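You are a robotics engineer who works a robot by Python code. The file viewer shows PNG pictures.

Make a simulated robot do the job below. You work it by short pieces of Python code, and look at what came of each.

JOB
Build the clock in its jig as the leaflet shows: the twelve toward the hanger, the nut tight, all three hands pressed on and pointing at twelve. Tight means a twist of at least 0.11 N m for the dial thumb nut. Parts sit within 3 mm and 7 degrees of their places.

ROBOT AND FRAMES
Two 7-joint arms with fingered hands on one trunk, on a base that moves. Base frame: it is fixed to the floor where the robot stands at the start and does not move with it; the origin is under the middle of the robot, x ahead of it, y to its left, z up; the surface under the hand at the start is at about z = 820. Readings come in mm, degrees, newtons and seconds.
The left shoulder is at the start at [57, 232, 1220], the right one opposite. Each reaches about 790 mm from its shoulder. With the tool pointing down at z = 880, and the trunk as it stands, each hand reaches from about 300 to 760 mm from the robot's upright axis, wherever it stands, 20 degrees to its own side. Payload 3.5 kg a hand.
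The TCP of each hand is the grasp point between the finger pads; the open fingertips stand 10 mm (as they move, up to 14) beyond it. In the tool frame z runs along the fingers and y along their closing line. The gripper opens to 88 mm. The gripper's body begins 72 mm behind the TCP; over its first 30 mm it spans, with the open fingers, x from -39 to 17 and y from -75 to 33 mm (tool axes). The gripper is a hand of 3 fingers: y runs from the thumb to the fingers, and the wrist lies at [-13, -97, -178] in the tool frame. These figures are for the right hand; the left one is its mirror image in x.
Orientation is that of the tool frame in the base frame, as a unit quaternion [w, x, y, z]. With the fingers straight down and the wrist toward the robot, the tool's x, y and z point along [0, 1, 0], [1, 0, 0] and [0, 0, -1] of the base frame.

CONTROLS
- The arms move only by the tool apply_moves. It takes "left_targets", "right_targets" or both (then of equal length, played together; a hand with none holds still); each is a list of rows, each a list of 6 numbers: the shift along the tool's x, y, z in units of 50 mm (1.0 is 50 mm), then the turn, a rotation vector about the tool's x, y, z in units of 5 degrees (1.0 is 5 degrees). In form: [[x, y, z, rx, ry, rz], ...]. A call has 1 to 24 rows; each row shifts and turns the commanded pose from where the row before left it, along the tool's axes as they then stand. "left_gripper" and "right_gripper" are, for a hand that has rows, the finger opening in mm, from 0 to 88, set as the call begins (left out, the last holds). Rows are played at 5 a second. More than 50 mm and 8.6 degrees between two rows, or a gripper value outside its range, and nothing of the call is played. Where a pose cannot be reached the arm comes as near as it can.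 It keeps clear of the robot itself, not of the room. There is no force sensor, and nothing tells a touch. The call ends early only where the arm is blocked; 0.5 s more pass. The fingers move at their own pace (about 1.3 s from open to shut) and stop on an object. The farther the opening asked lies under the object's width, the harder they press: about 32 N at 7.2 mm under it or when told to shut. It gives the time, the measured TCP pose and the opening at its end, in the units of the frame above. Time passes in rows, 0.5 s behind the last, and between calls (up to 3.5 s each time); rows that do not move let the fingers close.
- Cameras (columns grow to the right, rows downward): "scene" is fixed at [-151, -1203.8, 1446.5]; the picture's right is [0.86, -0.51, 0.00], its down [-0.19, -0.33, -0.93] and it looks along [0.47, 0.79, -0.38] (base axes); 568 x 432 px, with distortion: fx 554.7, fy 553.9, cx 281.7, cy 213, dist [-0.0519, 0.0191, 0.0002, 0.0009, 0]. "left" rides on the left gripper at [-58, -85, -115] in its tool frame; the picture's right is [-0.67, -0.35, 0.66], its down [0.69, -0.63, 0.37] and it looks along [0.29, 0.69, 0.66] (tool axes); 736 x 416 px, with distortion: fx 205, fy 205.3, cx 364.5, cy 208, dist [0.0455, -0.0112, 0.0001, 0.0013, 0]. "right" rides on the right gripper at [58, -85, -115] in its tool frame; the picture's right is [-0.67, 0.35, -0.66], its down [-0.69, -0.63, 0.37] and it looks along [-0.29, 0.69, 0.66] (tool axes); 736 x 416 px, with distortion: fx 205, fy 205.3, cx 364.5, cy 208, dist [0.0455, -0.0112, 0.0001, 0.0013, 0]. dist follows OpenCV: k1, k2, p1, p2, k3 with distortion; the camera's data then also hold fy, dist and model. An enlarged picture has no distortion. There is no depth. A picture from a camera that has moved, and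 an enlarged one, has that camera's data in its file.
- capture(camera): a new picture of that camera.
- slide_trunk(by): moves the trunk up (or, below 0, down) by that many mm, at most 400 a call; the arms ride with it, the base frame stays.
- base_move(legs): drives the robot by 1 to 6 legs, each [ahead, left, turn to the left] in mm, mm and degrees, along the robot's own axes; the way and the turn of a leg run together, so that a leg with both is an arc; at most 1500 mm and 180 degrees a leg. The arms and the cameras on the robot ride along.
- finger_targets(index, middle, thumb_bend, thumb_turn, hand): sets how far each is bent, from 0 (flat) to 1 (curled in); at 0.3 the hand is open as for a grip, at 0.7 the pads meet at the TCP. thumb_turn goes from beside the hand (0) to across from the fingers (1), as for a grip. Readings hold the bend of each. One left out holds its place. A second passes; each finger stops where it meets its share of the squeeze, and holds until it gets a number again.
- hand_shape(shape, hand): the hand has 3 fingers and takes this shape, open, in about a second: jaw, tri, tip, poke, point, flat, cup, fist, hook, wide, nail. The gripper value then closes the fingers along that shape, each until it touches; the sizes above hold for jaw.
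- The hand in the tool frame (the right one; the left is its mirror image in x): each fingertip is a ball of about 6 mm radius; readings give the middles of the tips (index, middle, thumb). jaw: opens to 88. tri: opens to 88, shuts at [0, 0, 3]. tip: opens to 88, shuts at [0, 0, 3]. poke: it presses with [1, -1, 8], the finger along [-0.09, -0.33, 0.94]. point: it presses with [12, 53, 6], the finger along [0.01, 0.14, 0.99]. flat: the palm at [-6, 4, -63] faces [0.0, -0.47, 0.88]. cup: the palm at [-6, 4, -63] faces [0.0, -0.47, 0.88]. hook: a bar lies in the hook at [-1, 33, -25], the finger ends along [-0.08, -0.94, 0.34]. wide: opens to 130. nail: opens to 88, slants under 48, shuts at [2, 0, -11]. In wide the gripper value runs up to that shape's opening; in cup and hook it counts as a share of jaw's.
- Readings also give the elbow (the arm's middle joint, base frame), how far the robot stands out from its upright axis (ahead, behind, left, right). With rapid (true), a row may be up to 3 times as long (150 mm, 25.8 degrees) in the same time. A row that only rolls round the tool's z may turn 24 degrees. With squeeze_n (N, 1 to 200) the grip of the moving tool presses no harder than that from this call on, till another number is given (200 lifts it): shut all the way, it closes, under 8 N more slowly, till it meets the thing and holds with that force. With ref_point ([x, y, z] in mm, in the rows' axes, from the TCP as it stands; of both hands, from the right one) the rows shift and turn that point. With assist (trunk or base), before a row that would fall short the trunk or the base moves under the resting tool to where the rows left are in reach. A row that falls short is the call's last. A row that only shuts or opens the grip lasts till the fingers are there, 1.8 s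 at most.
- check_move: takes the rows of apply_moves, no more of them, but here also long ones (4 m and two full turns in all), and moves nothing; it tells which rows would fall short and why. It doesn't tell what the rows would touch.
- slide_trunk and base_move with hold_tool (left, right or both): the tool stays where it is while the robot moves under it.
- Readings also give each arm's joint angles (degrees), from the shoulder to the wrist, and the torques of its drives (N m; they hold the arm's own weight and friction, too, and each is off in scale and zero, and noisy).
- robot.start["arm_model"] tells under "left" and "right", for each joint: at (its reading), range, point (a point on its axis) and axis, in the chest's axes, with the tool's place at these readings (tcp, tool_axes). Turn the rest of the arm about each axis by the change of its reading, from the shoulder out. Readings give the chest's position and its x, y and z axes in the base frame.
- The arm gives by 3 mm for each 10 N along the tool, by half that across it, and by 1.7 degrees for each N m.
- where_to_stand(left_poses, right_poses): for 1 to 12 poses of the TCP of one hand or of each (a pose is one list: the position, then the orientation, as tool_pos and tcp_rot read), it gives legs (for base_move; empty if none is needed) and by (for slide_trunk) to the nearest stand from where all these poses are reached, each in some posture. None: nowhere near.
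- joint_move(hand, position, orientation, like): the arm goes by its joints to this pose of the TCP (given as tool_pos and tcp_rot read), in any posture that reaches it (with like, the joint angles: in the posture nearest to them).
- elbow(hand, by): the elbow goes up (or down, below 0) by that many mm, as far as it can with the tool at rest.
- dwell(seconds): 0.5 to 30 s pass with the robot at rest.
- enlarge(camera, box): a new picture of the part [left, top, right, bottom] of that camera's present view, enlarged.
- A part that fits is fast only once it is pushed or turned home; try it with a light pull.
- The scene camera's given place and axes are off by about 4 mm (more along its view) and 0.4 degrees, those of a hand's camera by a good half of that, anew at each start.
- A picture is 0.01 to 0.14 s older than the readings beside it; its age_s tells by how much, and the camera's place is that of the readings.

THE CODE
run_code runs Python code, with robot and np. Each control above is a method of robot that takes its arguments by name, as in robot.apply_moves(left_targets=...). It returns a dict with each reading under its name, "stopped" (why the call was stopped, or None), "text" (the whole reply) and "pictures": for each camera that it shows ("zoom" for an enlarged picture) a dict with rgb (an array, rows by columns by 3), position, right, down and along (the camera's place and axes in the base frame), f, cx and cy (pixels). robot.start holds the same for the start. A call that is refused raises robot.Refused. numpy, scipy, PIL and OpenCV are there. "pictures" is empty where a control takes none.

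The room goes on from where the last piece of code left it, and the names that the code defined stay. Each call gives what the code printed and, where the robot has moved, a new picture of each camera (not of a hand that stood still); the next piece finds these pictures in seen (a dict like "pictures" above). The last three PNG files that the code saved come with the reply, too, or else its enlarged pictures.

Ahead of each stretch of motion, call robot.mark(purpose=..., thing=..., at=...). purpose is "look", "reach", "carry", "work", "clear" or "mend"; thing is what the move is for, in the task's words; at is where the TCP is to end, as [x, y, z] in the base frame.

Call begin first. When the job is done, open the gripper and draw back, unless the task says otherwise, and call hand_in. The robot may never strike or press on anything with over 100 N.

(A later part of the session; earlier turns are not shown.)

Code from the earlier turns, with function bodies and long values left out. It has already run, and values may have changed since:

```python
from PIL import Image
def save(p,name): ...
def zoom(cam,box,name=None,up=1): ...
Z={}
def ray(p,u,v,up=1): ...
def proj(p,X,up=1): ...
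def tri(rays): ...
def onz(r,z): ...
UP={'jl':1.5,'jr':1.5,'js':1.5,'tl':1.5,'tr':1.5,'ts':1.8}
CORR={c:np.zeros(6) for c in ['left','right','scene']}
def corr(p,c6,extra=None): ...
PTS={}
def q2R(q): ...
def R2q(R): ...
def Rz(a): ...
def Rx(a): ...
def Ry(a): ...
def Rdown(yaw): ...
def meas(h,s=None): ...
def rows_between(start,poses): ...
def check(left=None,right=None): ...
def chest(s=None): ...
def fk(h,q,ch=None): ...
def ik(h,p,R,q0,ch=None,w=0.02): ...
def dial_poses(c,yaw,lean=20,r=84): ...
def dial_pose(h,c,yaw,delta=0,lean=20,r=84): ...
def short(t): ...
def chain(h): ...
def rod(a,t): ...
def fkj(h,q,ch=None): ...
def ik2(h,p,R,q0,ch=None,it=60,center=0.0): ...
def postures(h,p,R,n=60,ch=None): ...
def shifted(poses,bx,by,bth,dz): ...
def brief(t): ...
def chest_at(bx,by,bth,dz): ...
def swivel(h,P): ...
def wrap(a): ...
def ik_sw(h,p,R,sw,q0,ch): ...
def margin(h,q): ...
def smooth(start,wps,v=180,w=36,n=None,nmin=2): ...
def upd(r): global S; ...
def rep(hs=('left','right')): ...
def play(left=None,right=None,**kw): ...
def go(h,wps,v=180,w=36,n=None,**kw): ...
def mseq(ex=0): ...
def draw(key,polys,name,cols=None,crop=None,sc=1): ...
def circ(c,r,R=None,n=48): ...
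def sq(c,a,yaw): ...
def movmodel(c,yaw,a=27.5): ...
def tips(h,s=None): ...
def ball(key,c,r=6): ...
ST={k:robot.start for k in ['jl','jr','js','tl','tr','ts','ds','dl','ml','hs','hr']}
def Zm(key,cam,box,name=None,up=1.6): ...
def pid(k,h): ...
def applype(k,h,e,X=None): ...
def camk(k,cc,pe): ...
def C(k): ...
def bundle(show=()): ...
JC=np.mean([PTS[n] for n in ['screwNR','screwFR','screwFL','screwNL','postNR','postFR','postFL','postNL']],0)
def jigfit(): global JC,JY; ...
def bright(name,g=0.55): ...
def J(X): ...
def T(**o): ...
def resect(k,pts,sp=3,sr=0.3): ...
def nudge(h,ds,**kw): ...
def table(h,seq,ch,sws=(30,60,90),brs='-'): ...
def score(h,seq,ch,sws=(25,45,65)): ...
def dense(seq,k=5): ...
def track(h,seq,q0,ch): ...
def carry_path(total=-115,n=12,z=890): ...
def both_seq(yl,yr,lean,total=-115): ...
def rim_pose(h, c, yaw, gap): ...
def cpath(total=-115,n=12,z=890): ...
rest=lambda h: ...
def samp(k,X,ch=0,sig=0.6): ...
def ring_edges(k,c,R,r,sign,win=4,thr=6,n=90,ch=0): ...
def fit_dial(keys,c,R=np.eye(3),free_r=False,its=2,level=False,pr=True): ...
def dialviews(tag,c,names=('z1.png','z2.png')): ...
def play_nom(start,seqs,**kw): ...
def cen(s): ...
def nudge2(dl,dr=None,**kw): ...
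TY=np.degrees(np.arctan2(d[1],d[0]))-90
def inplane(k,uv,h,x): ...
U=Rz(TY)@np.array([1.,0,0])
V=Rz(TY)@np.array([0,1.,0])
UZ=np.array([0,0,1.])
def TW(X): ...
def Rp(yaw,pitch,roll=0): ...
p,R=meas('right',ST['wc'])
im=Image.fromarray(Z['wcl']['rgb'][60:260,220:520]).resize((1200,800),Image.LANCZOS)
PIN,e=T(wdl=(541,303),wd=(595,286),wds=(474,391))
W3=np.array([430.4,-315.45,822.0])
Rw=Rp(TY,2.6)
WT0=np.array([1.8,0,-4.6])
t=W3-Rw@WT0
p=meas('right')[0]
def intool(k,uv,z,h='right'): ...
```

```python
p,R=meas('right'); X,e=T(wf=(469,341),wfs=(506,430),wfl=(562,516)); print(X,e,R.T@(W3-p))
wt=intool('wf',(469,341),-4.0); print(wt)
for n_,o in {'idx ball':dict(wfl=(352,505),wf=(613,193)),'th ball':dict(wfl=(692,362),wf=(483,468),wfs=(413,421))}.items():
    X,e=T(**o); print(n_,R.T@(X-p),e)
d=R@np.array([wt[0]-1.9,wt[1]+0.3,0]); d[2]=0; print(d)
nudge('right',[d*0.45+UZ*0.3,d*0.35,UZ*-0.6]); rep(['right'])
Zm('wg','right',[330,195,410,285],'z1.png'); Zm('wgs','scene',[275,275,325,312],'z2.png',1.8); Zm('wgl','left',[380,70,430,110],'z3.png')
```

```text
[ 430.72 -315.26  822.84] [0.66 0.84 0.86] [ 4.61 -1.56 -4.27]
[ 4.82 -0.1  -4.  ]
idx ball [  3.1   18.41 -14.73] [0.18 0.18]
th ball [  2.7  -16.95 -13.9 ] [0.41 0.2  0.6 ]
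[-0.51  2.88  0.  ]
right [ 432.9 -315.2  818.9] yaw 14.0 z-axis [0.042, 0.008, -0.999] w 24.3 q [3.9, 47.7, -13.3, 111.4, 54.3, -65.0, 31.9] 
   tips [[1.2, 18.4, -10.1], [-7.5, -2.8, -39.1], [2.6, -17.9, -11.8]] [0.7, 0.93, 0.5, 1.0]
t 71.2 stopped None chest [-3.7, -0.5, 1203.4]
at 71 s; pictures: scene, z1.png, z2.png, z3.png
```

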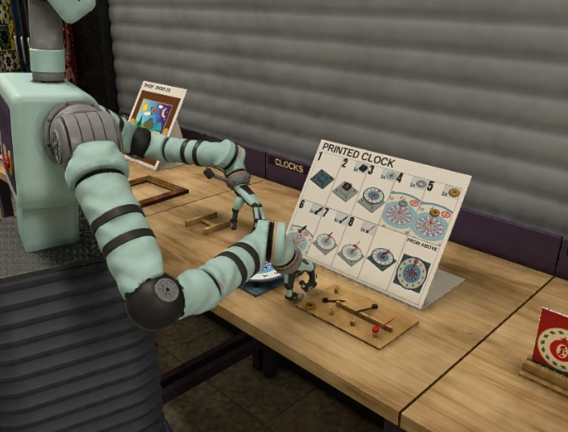

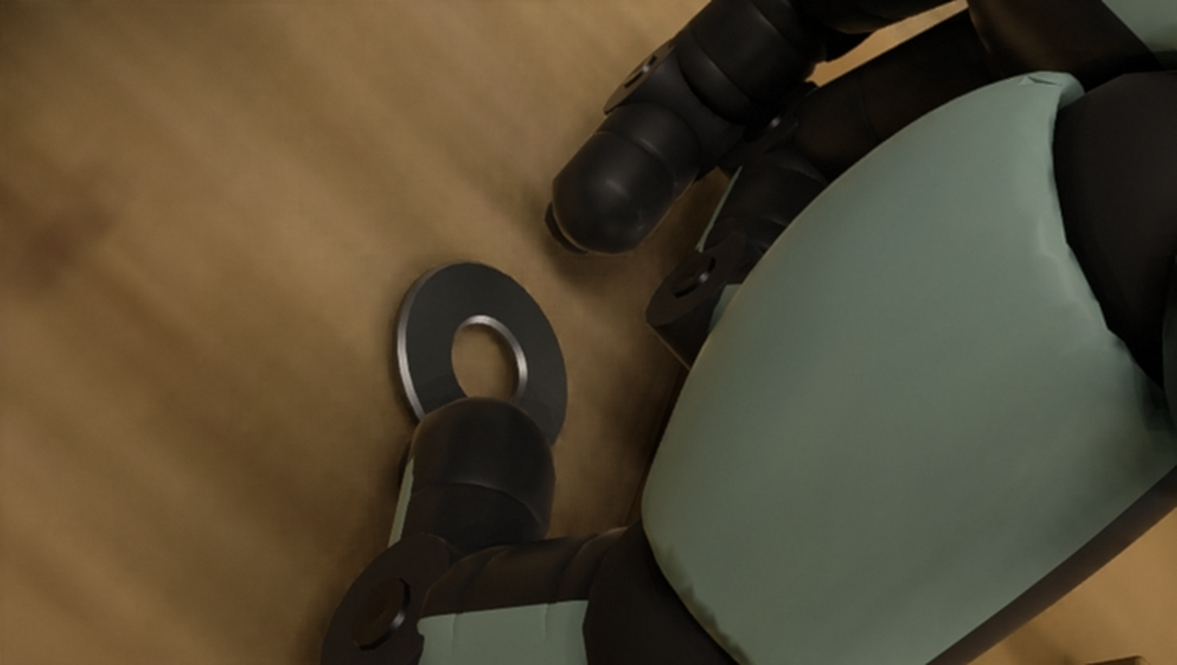

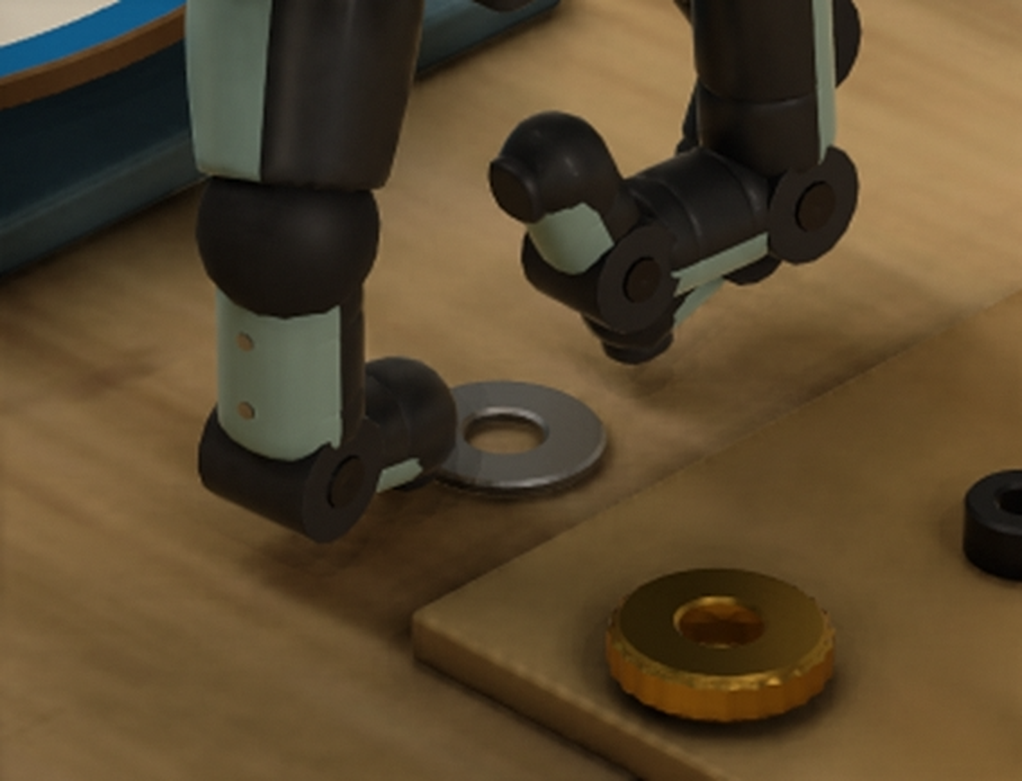

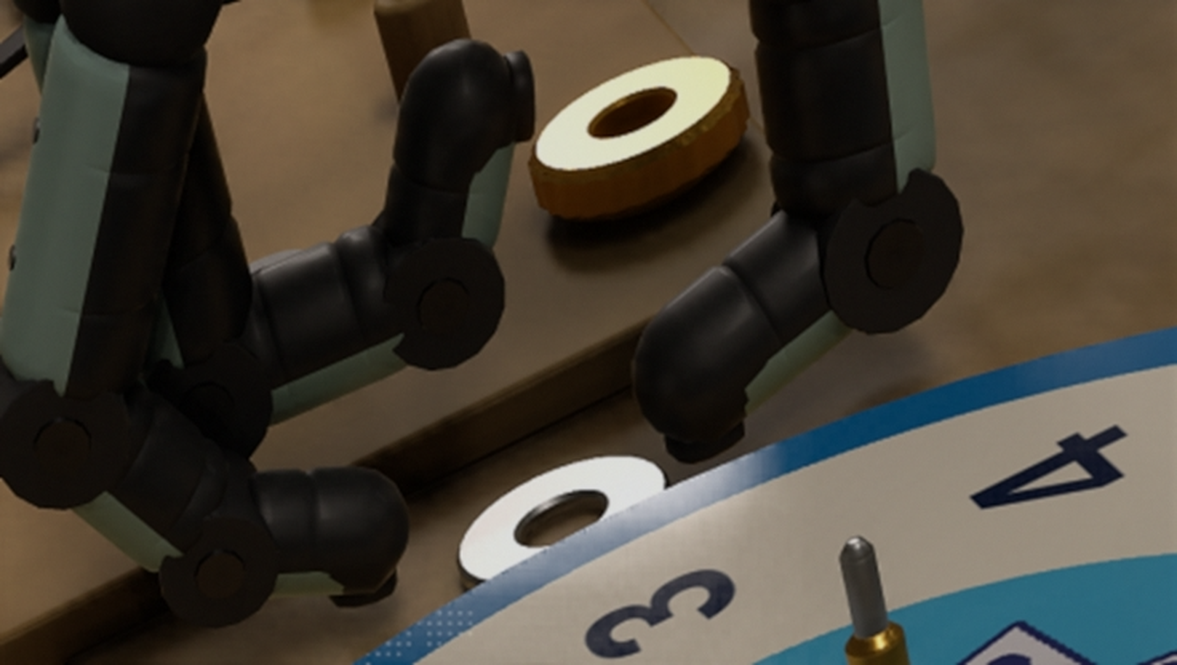

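```python
W3=onz(ray(C('wes'),506,430,1.8),822.0); NUT=onz(ray(C('wes'),723,619,1.8),833.1)
def TW(X): return Rz(-TY)@(X-W3)
for k,pts,o in (('wfl',[(W3,(562,516)),(NUT,(633,111)),(np.array([399.2,-182.5,878.2]),(859,539))],dict(th=((692,362),'wfs',(413,421)),ip=((895,233),'wfs',(361,494)),nail=((375,577),'wfs',(651,361)))),('wgl',[(W3,(560,519)),(NUT,(631,113)),(np.array([399.2,-182.5,878.2]),(856,541))],dict(th=((692,384),'wgs',(398,415)),ip=((895,254),'wgs',(346,489)),nail=((375,598),'wgs',(636,356))))):
    resect(k,[(k,X,uv) for X,uv in pts],sp=1.5,sr=0.2)
    for n_,(a,k2,b) in o.items():
        X,e=T(**{k:a,k2:b}); print(k,n_,TW(X),e)
for z in (-4.9,-3.9,-2.9,-1.9): print(intool('wg',(489,361),z))
```

```text
wfl pose err [-0.69  0.74 -1.34 -0.    0.    0.06] res [ 0.55  0.12 -0.61 -0.15  0.08  0.1 ]
wfl th [-15.73  -1.1    8.01] [0.07 0.07]
wfl ip [-35.98  -9.36   9.09] [3.26 3.26]
wfl nail [19.26 -2.93  1.6 ] [0.33 0.33]
wgl pose err [-0.63  0.46 -1.53 -0.03 -0.02  0.04] res [ 0.54 -0.47 -0.6   0.23  0.09  0.23]
wgl th [-15.06   1.65   7.36] [0. 0.]
wgl ip [-35.35  -6.74   8.4 ] [3.12 3.12]
wgl nail [19.78 -0.3   0.95] [0.27 0.27]
[ 2.53 -3.48 -4.9 ]
[ 2.03 -2.71 -3.9 ]
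[ 1.52 -1.95 -2.9 ]
[ 1.02 -1.19 -1.9 ]
at 71 s; pictures: none, as the robot has not moved
```

```python
d=-V*1.1-U*0.9
nudge('right',[d*0.7-UZ*0.8,d*0.3-UZ*1.4,-UZ*1.2]); rep(['right'])
Zm('wh','right',[330,195,410,285],'z1.png'); Zm('whs','scene',[275,275,325,312],'z2.png',1.8); Zm('whl','left',[380,70,430,110],'z3.png')
```

```text
right [ 432.1 -317.6  816. ] yaw 13.9 z-axis [0.041, 0.011, -0.999] w 24.3 q [3.6, 47.6, -13.4, 111.0, 54.0, -64.2, 31.4] 
   tips [[1.2, 18.4, -10.1], [-7.5, -2.8, -39.1], [1.6, -18.6, -12.2]] [0.7, 0.93, 0.5, 1.0]
t 72.0 stopped None chest [-3.7, -0.5, 1203.5]
at 72 s; pictures: scene, right, z1.png, z2.png, z3.png
```

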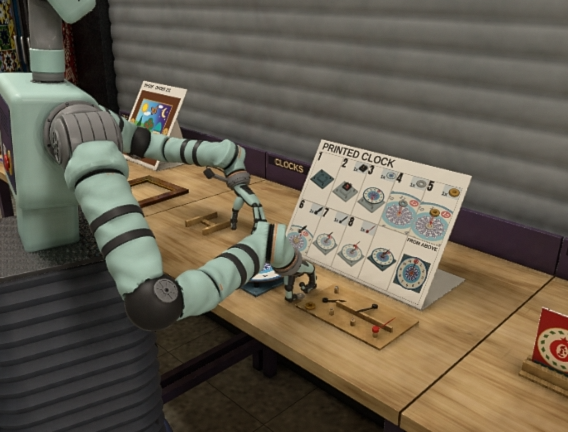

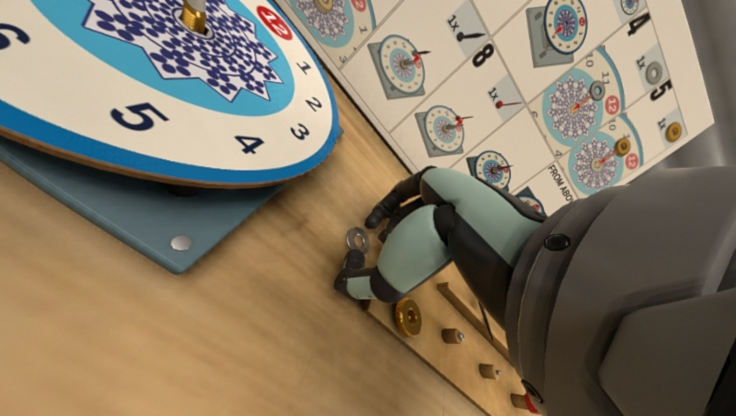

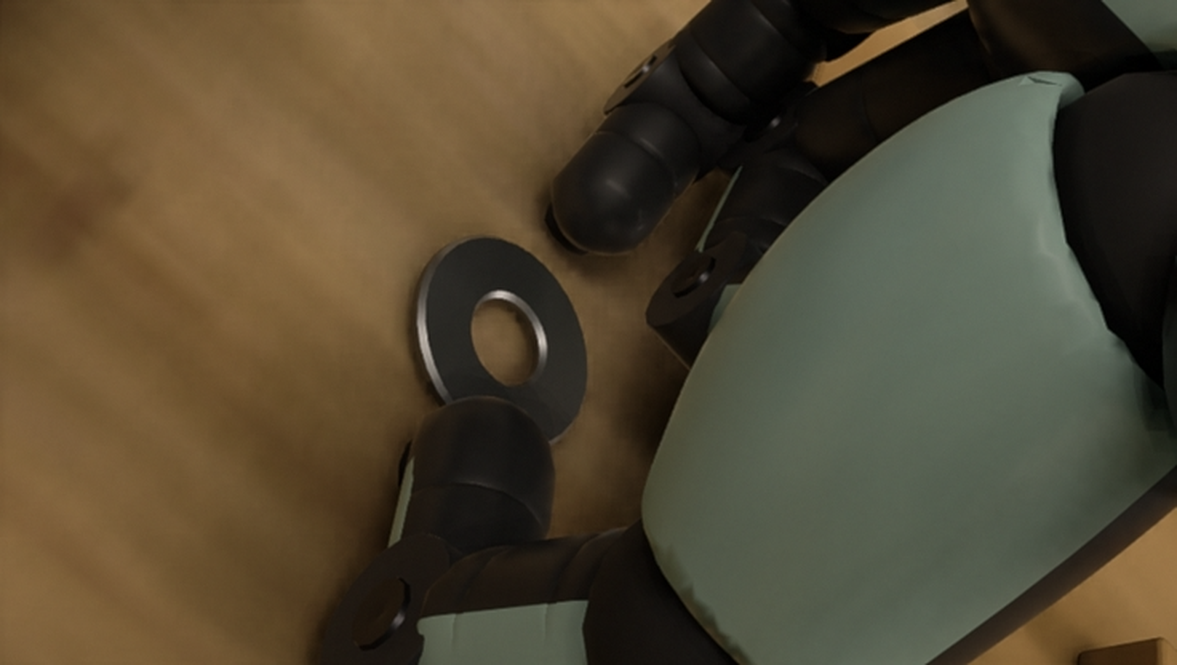

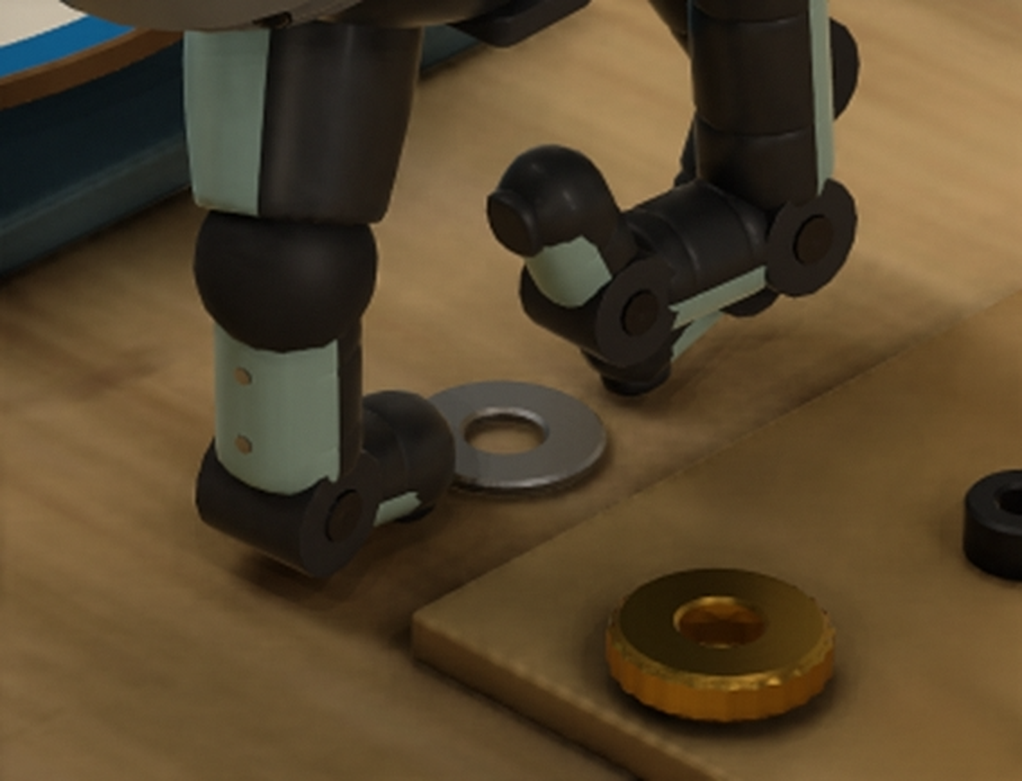

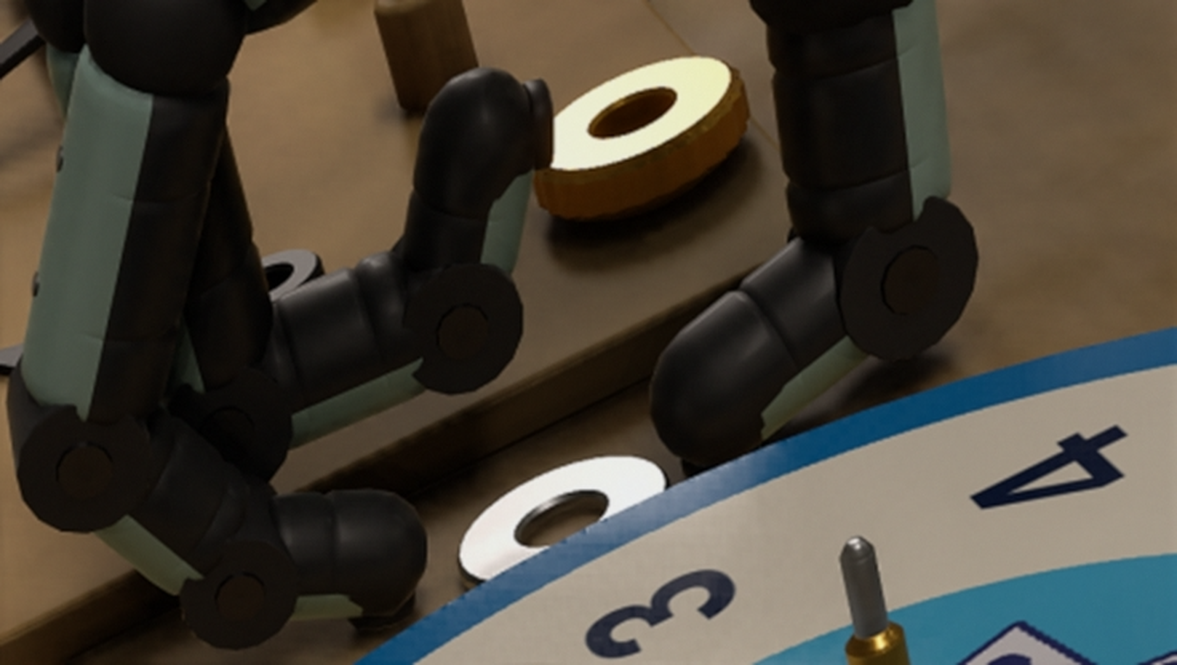

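```python
print(intool('wh',(509,338),-4.9))
resect('whl',[('whl',X,uv) for X,uv in [(W3,(560,519)),(NUT,(631,113)),(np.array([399.2,-182.5,878.2]),(856,541))]],sp=1.5,sr=0.2)
print(TW(T(whl=(709,409),whs=(396,448))[0]),TW(T(whl=(393,623),whs=(634,388))[0]))
upd(robot.apply_moves(right_targets=[[0]*6],right_gripper=0,squeeze_n=4)); rep(['right'])
Zm('wi','right',[330,195,410,285],'z1.png'); Zm('wis','scene',[275,275,325,312],'z2.png',1.8); Zm('wil','left',[380,70,430,110],'z3.png')
```

```text
[ 2.23  1.01 -4.9 ]
whl pose err [-0.65  0.44 -1.59 -0.03 -0.02  0.04] res [ 0.56 -0.51 -0.61  0.26  0.08  0.24]
[-16.16   0.92   4.04] [18.85 -0.86 -2.47]
right [ 432.  -317.7  816.3] yaw 13.9 z-axis [0.041, 0.011, -0.999] w 15.2 q [3.6, 47.6, -13.4, 111.0, 54.1, -64.3, 31.4] 
   tips [[1.7, 13.1, -9.2], [-7.1, -2.8, -42.3], [2.6, -14.9, -11.8]] [0.72, 0.96, 0.5, 1.0]
t 73.1 stopped None chest [-2.0, -1.9, 1204.2]
at 73 s; pictures: scene, right, z1.png, z2.png, z3.png
```

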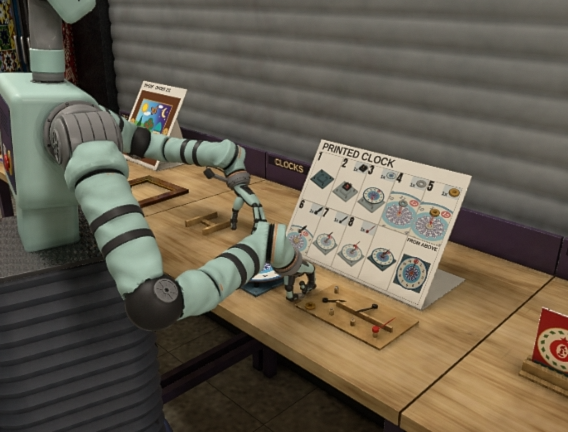

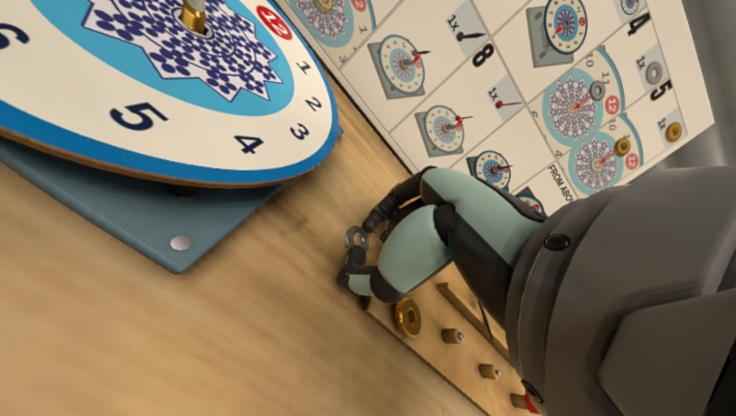

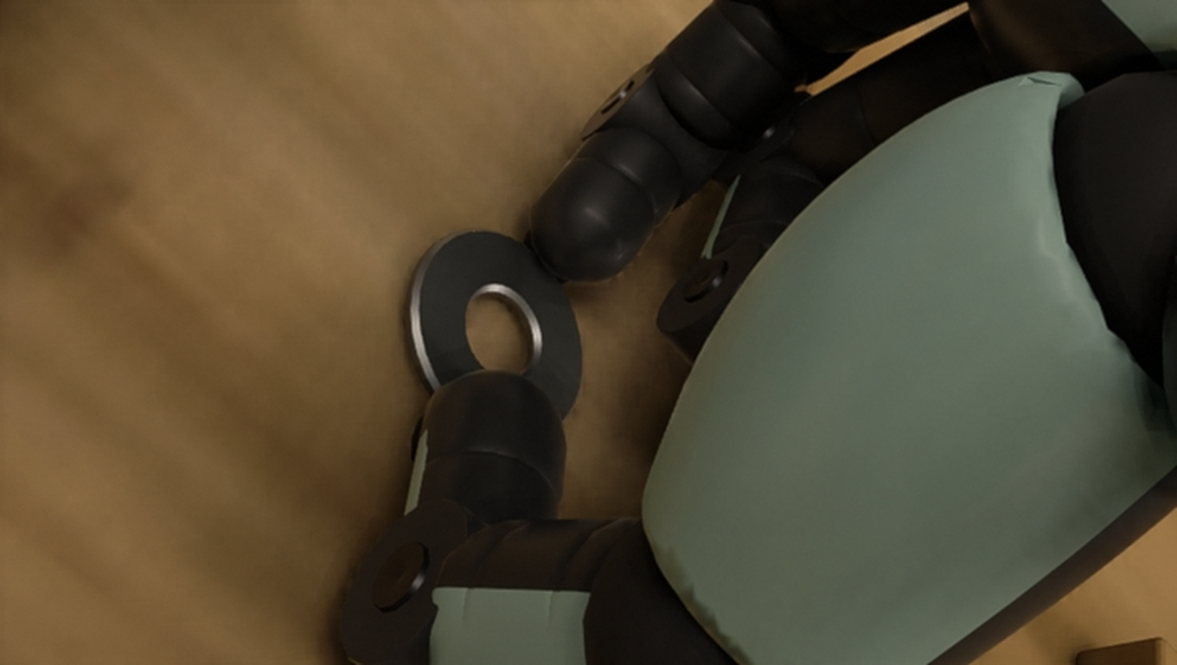

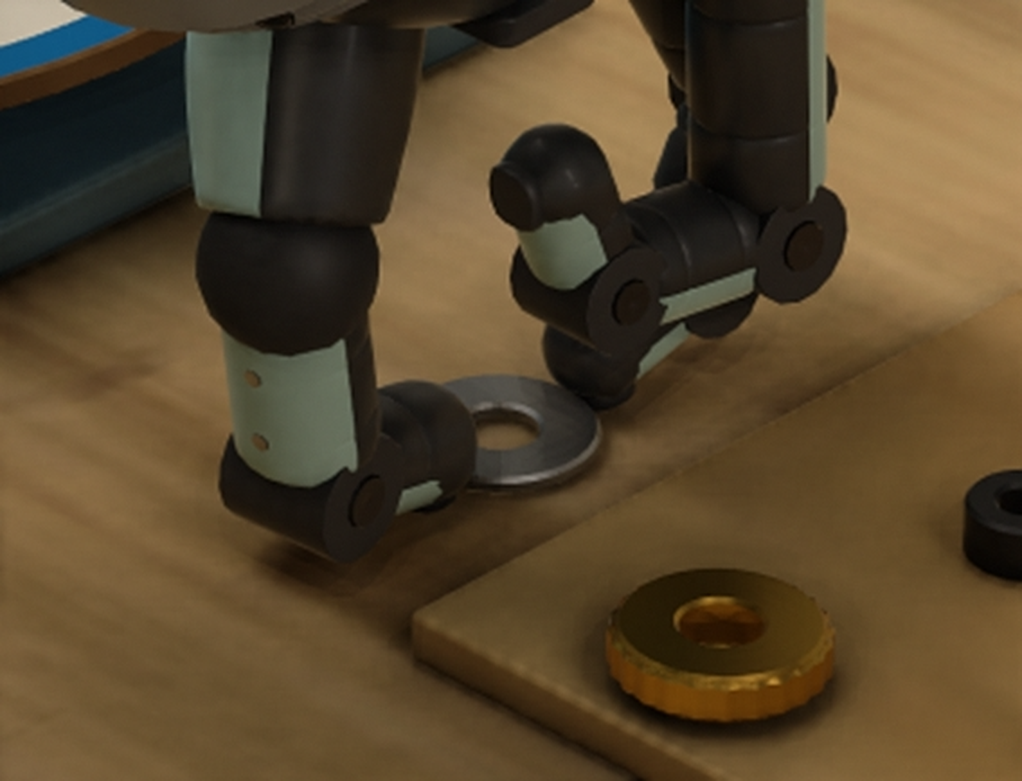

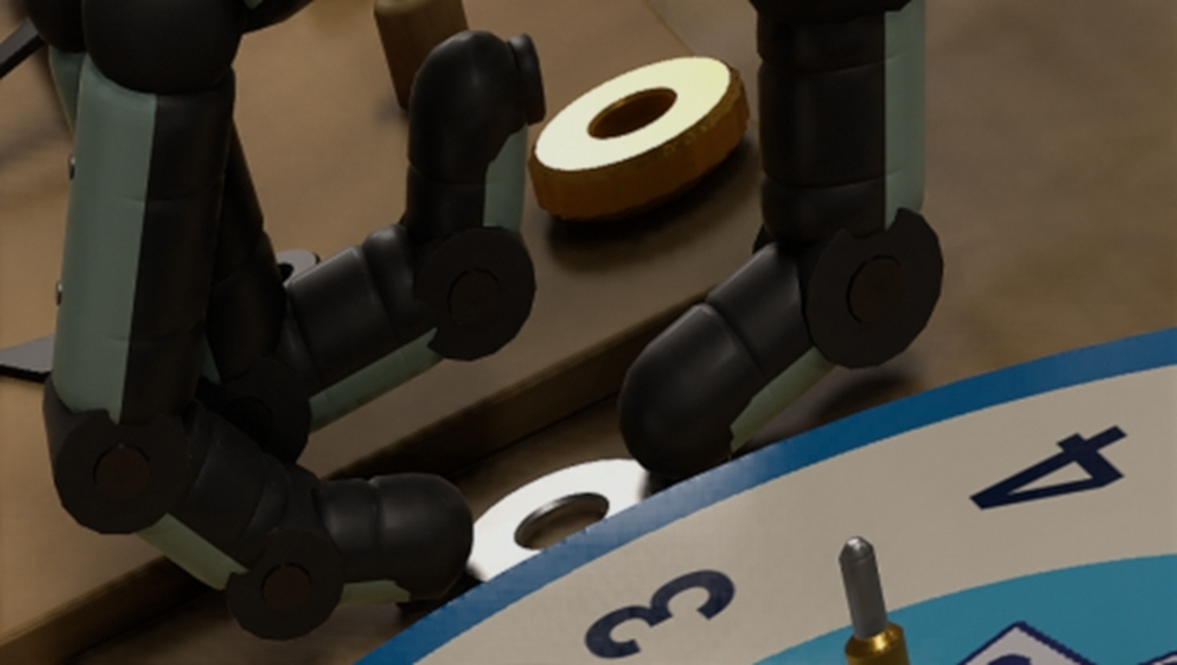

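```python
p,R=meas('right'); c0=np.array([430.0,-316.1,816.8]); tt=np.array([399.4,-185.4,869.5])
robot.mark(purpose='carry',thing='washer',at=[tt[0],tt[1],845])
pts=[c0+[0,0,6],c0+[-1,3,20],c0+[-5,18,40],c0+[-12,48,56],c0+[-21,86,64],tt+[3,-16,12],tt+[0.4,-2.5,11],tt+[0,0,8],tt+[0,0,3.5],tt]
nudge('right',list(np.diff(np.array([c0]+pts),axis=0))); rep(['right'])
Zm('wjl','left',[395,75,455,135],'z1.png'); Zm('wj','right',[315,205,400,285],'z2.png'); Zm('wjs','scene',[238,238,282,272],'z3.png',1.8)
```

```text
right [ 400.  -186.   868.2] yaw 14.0 z-axis [0.041, 0.011, -0.999] w 14.4 q [10.6, 36.8, -24.8, 128.7, 45.9, -92.8, 58.3] 
   tips [[2.1, 11.6, -9.9], [-6.7, -3.0, -45.9], [2.6, -14.9, -11.8]] [0.73, 0.98, 0.5, 1.0]
t 75.5 stopped None chest [-1.8, 0.9, 1204.7]
at 76 s; pictures: scene, right, z1.png, z2.png, z3.png
```

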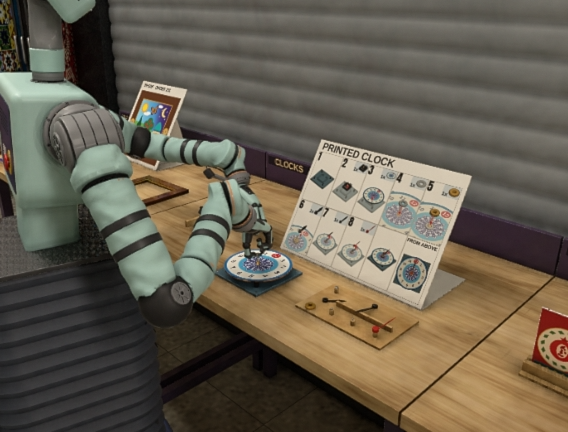

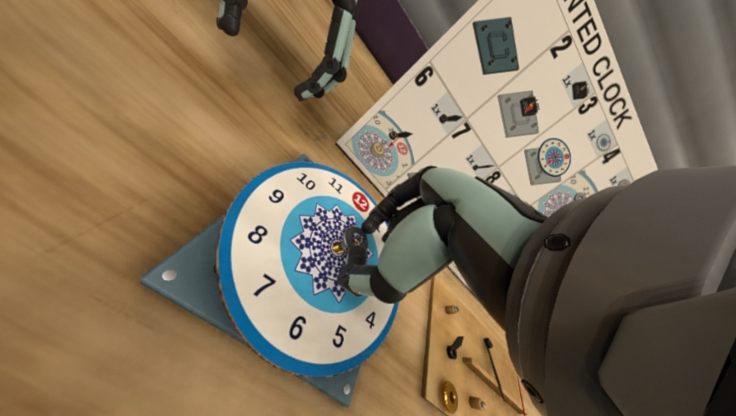

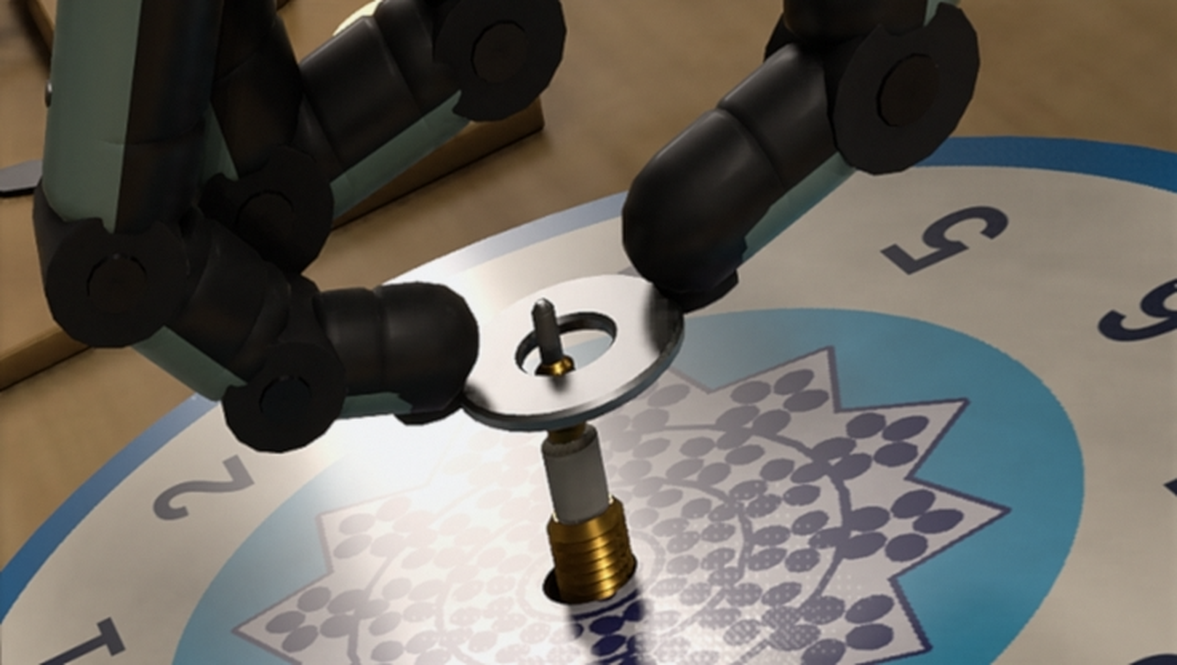

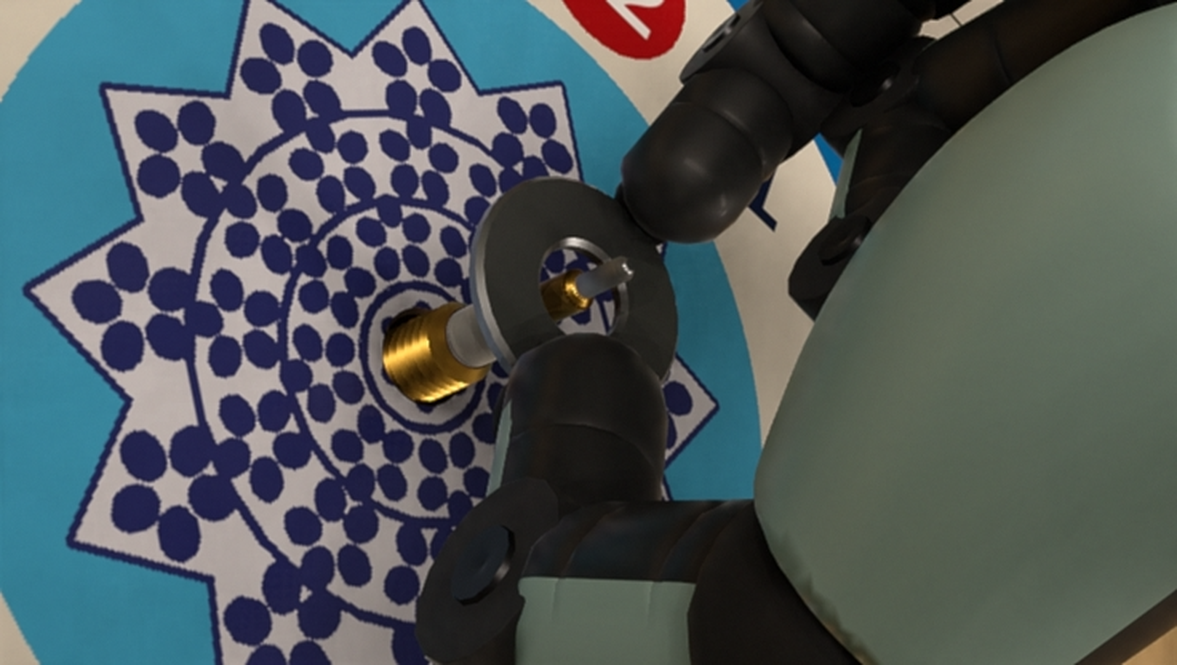

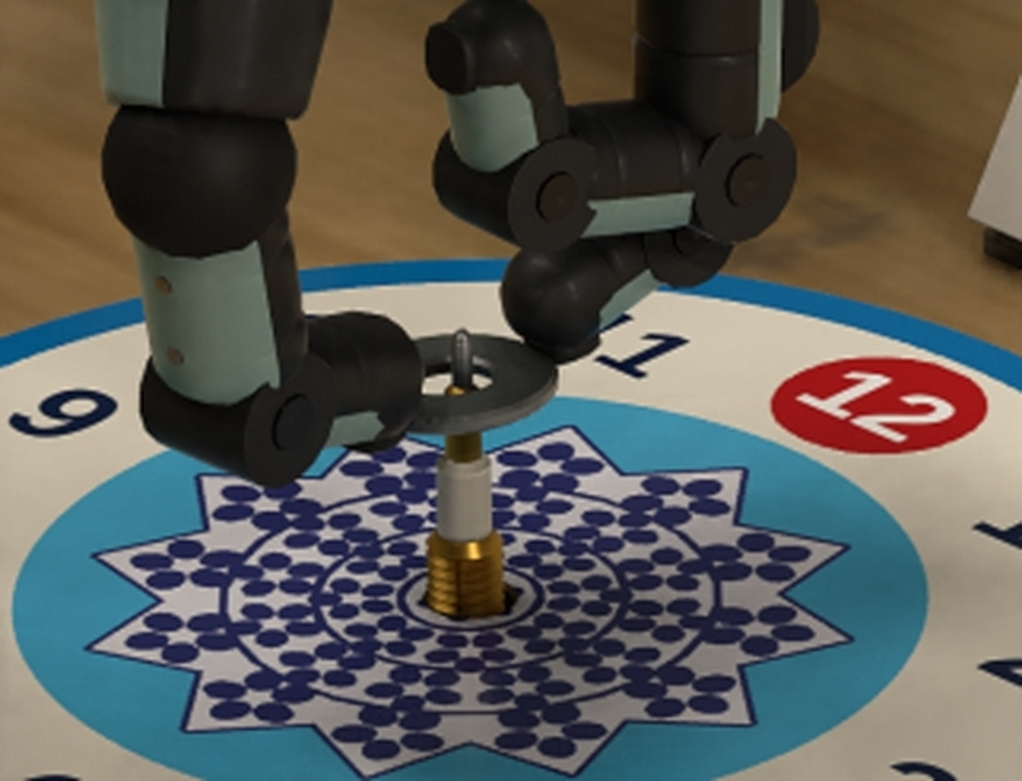

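```python
nudge('right',[U*0.7-UZ*3,U*0.6-UZ*5,-UZ*5,-UZ*4,-UZ*3,-UZ*2.5,-UZ*1]); rep(['right'])
Zm('wkl','left',[395,85,455,145],'z1.png'); Zm('wk','right',[315,205,400,285],'z2.png'); Zm('wks','scene',[238,243,282,277],'z3.png',1.8)
```

```text
right [ 401.9 -183.9  846.7] yaw 14.1 z-axis [0.046, 0.01, -0.999] w 5.0 q [9.4, 36.2, -26.4, 125.5, 41.8, -87.3, 55.9] 
   tips [[3.4, 5.6, -10.2], [-7.3, -2.5, -43.3], [1.9, -10.6, -13.8]] [0.75, 0.96, 0.5, 1.0]
t 77.4 stopped None chest [-2.2, 1.2, 1204.7]
at 77 s; pictures: scene, right, z1.png, z2.png, z3.png
```

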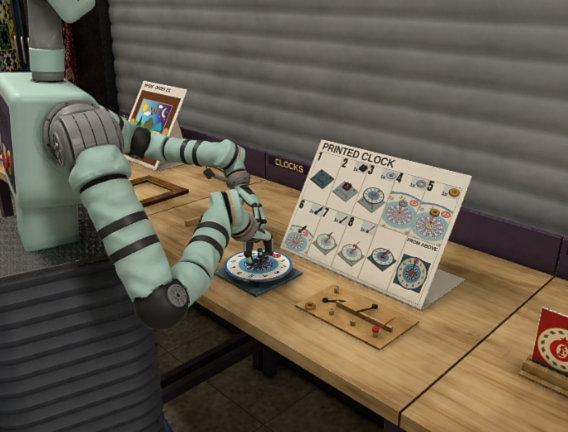

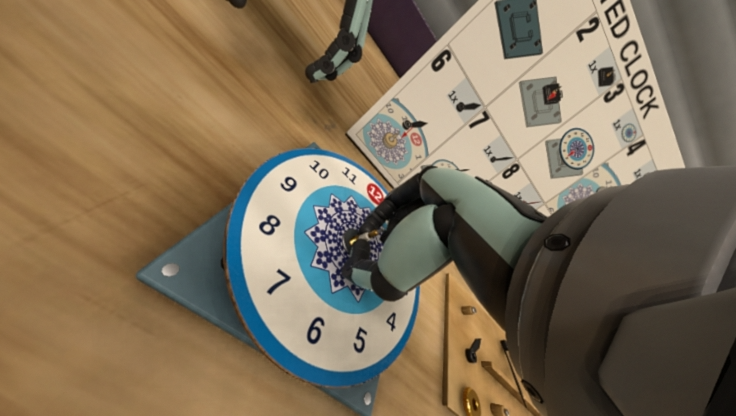

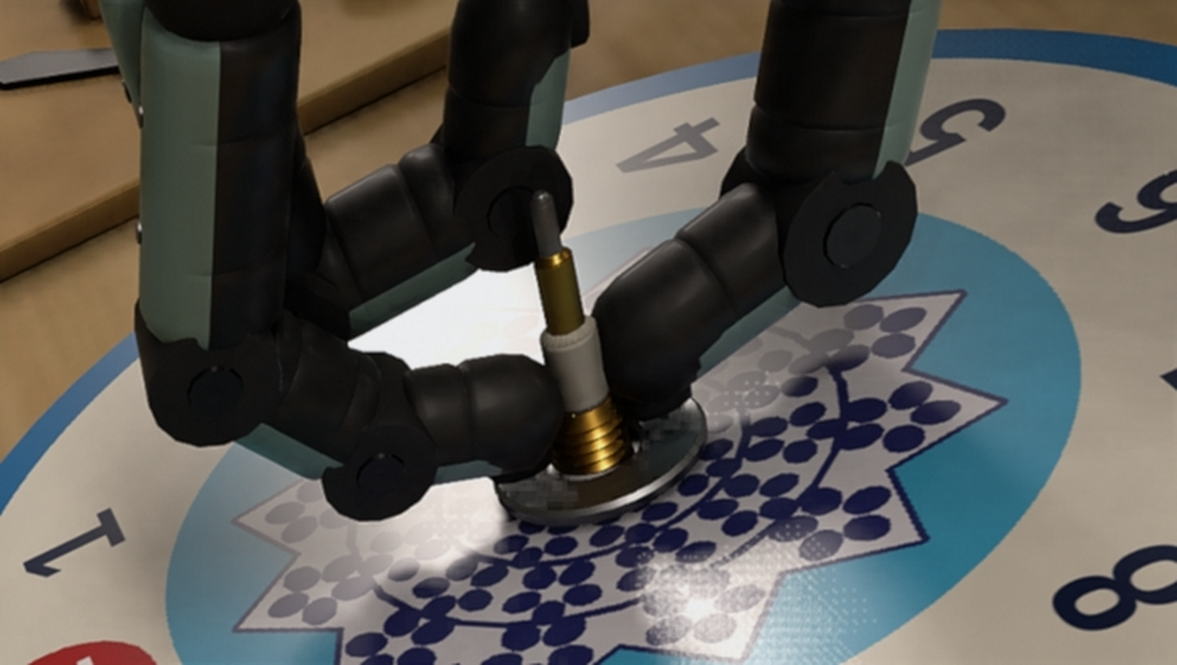

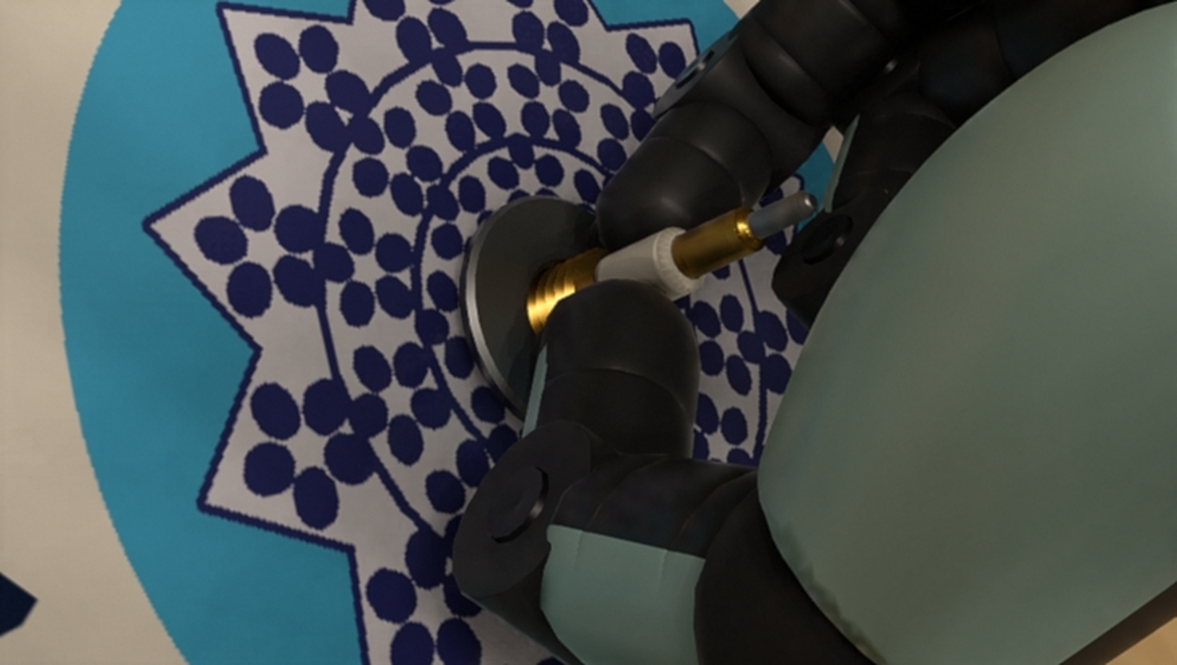

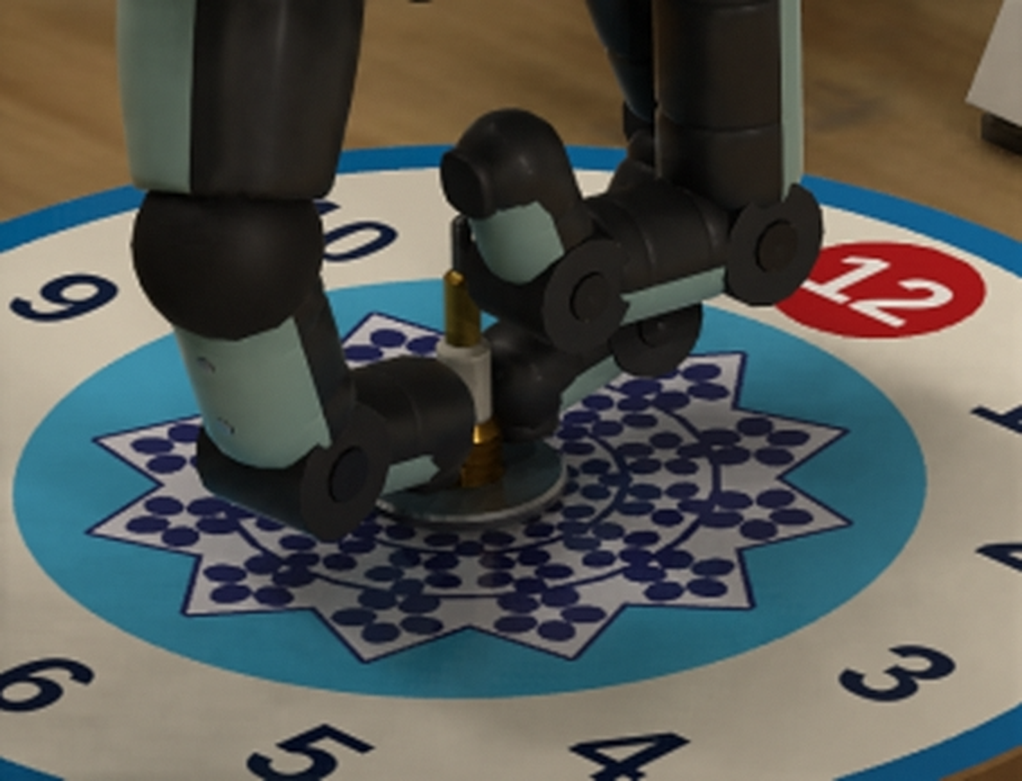

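```python
p,R=meas('right')
robot.mark(purpose='clear',thing='washer',at=[p[0],p[1],890])
nudge('right',[UZ*0,UZ*1,UZ*8,UZ*18],grip=30,squeeze_n=200)
robot.mark(purpose='reach',thing='dial thumb nut',at=[NUT[0],NUT[1],836])
p,R=meas('right')
go('right',[(p+[1,-10,14],R),([NUT[0]-4,NUT[1]+60,892],Rdown(TY)),([NUT[0],NUT[1],868],Rdown(TY))],v=170)
upd(robot.hand_shape(shape='tri',hand='right')); rep(['right'])
Zm('n1l','left',[395,85,455,145],'z1.png'); Zm('n1','right',[300,205,400,295],'z2.png'); Zm('n1s','scene',[285,285,335,322],'z3.png',1.8)
```

```text
right [ 419.  -374.6  867.4] yaw 13.6 z-axis [0.003, -0.002, -1.0] w 85.7 q [0.1, 55.4, -2.6, 113.5, 69.6, -70.4, 27.6] 
   tips [[6.0, 47.9, 2.7], [-7.6, 45.9, 3.7], [1.6, -50.1, 2.2]] [0.31, 0.33, 0.31, 0.97]
t 82.8 stopped None chest [-3.0, -0.9, 1206.6]
at 83 s; pictures: scene, right, z1.png, z2.png, z3.png
```

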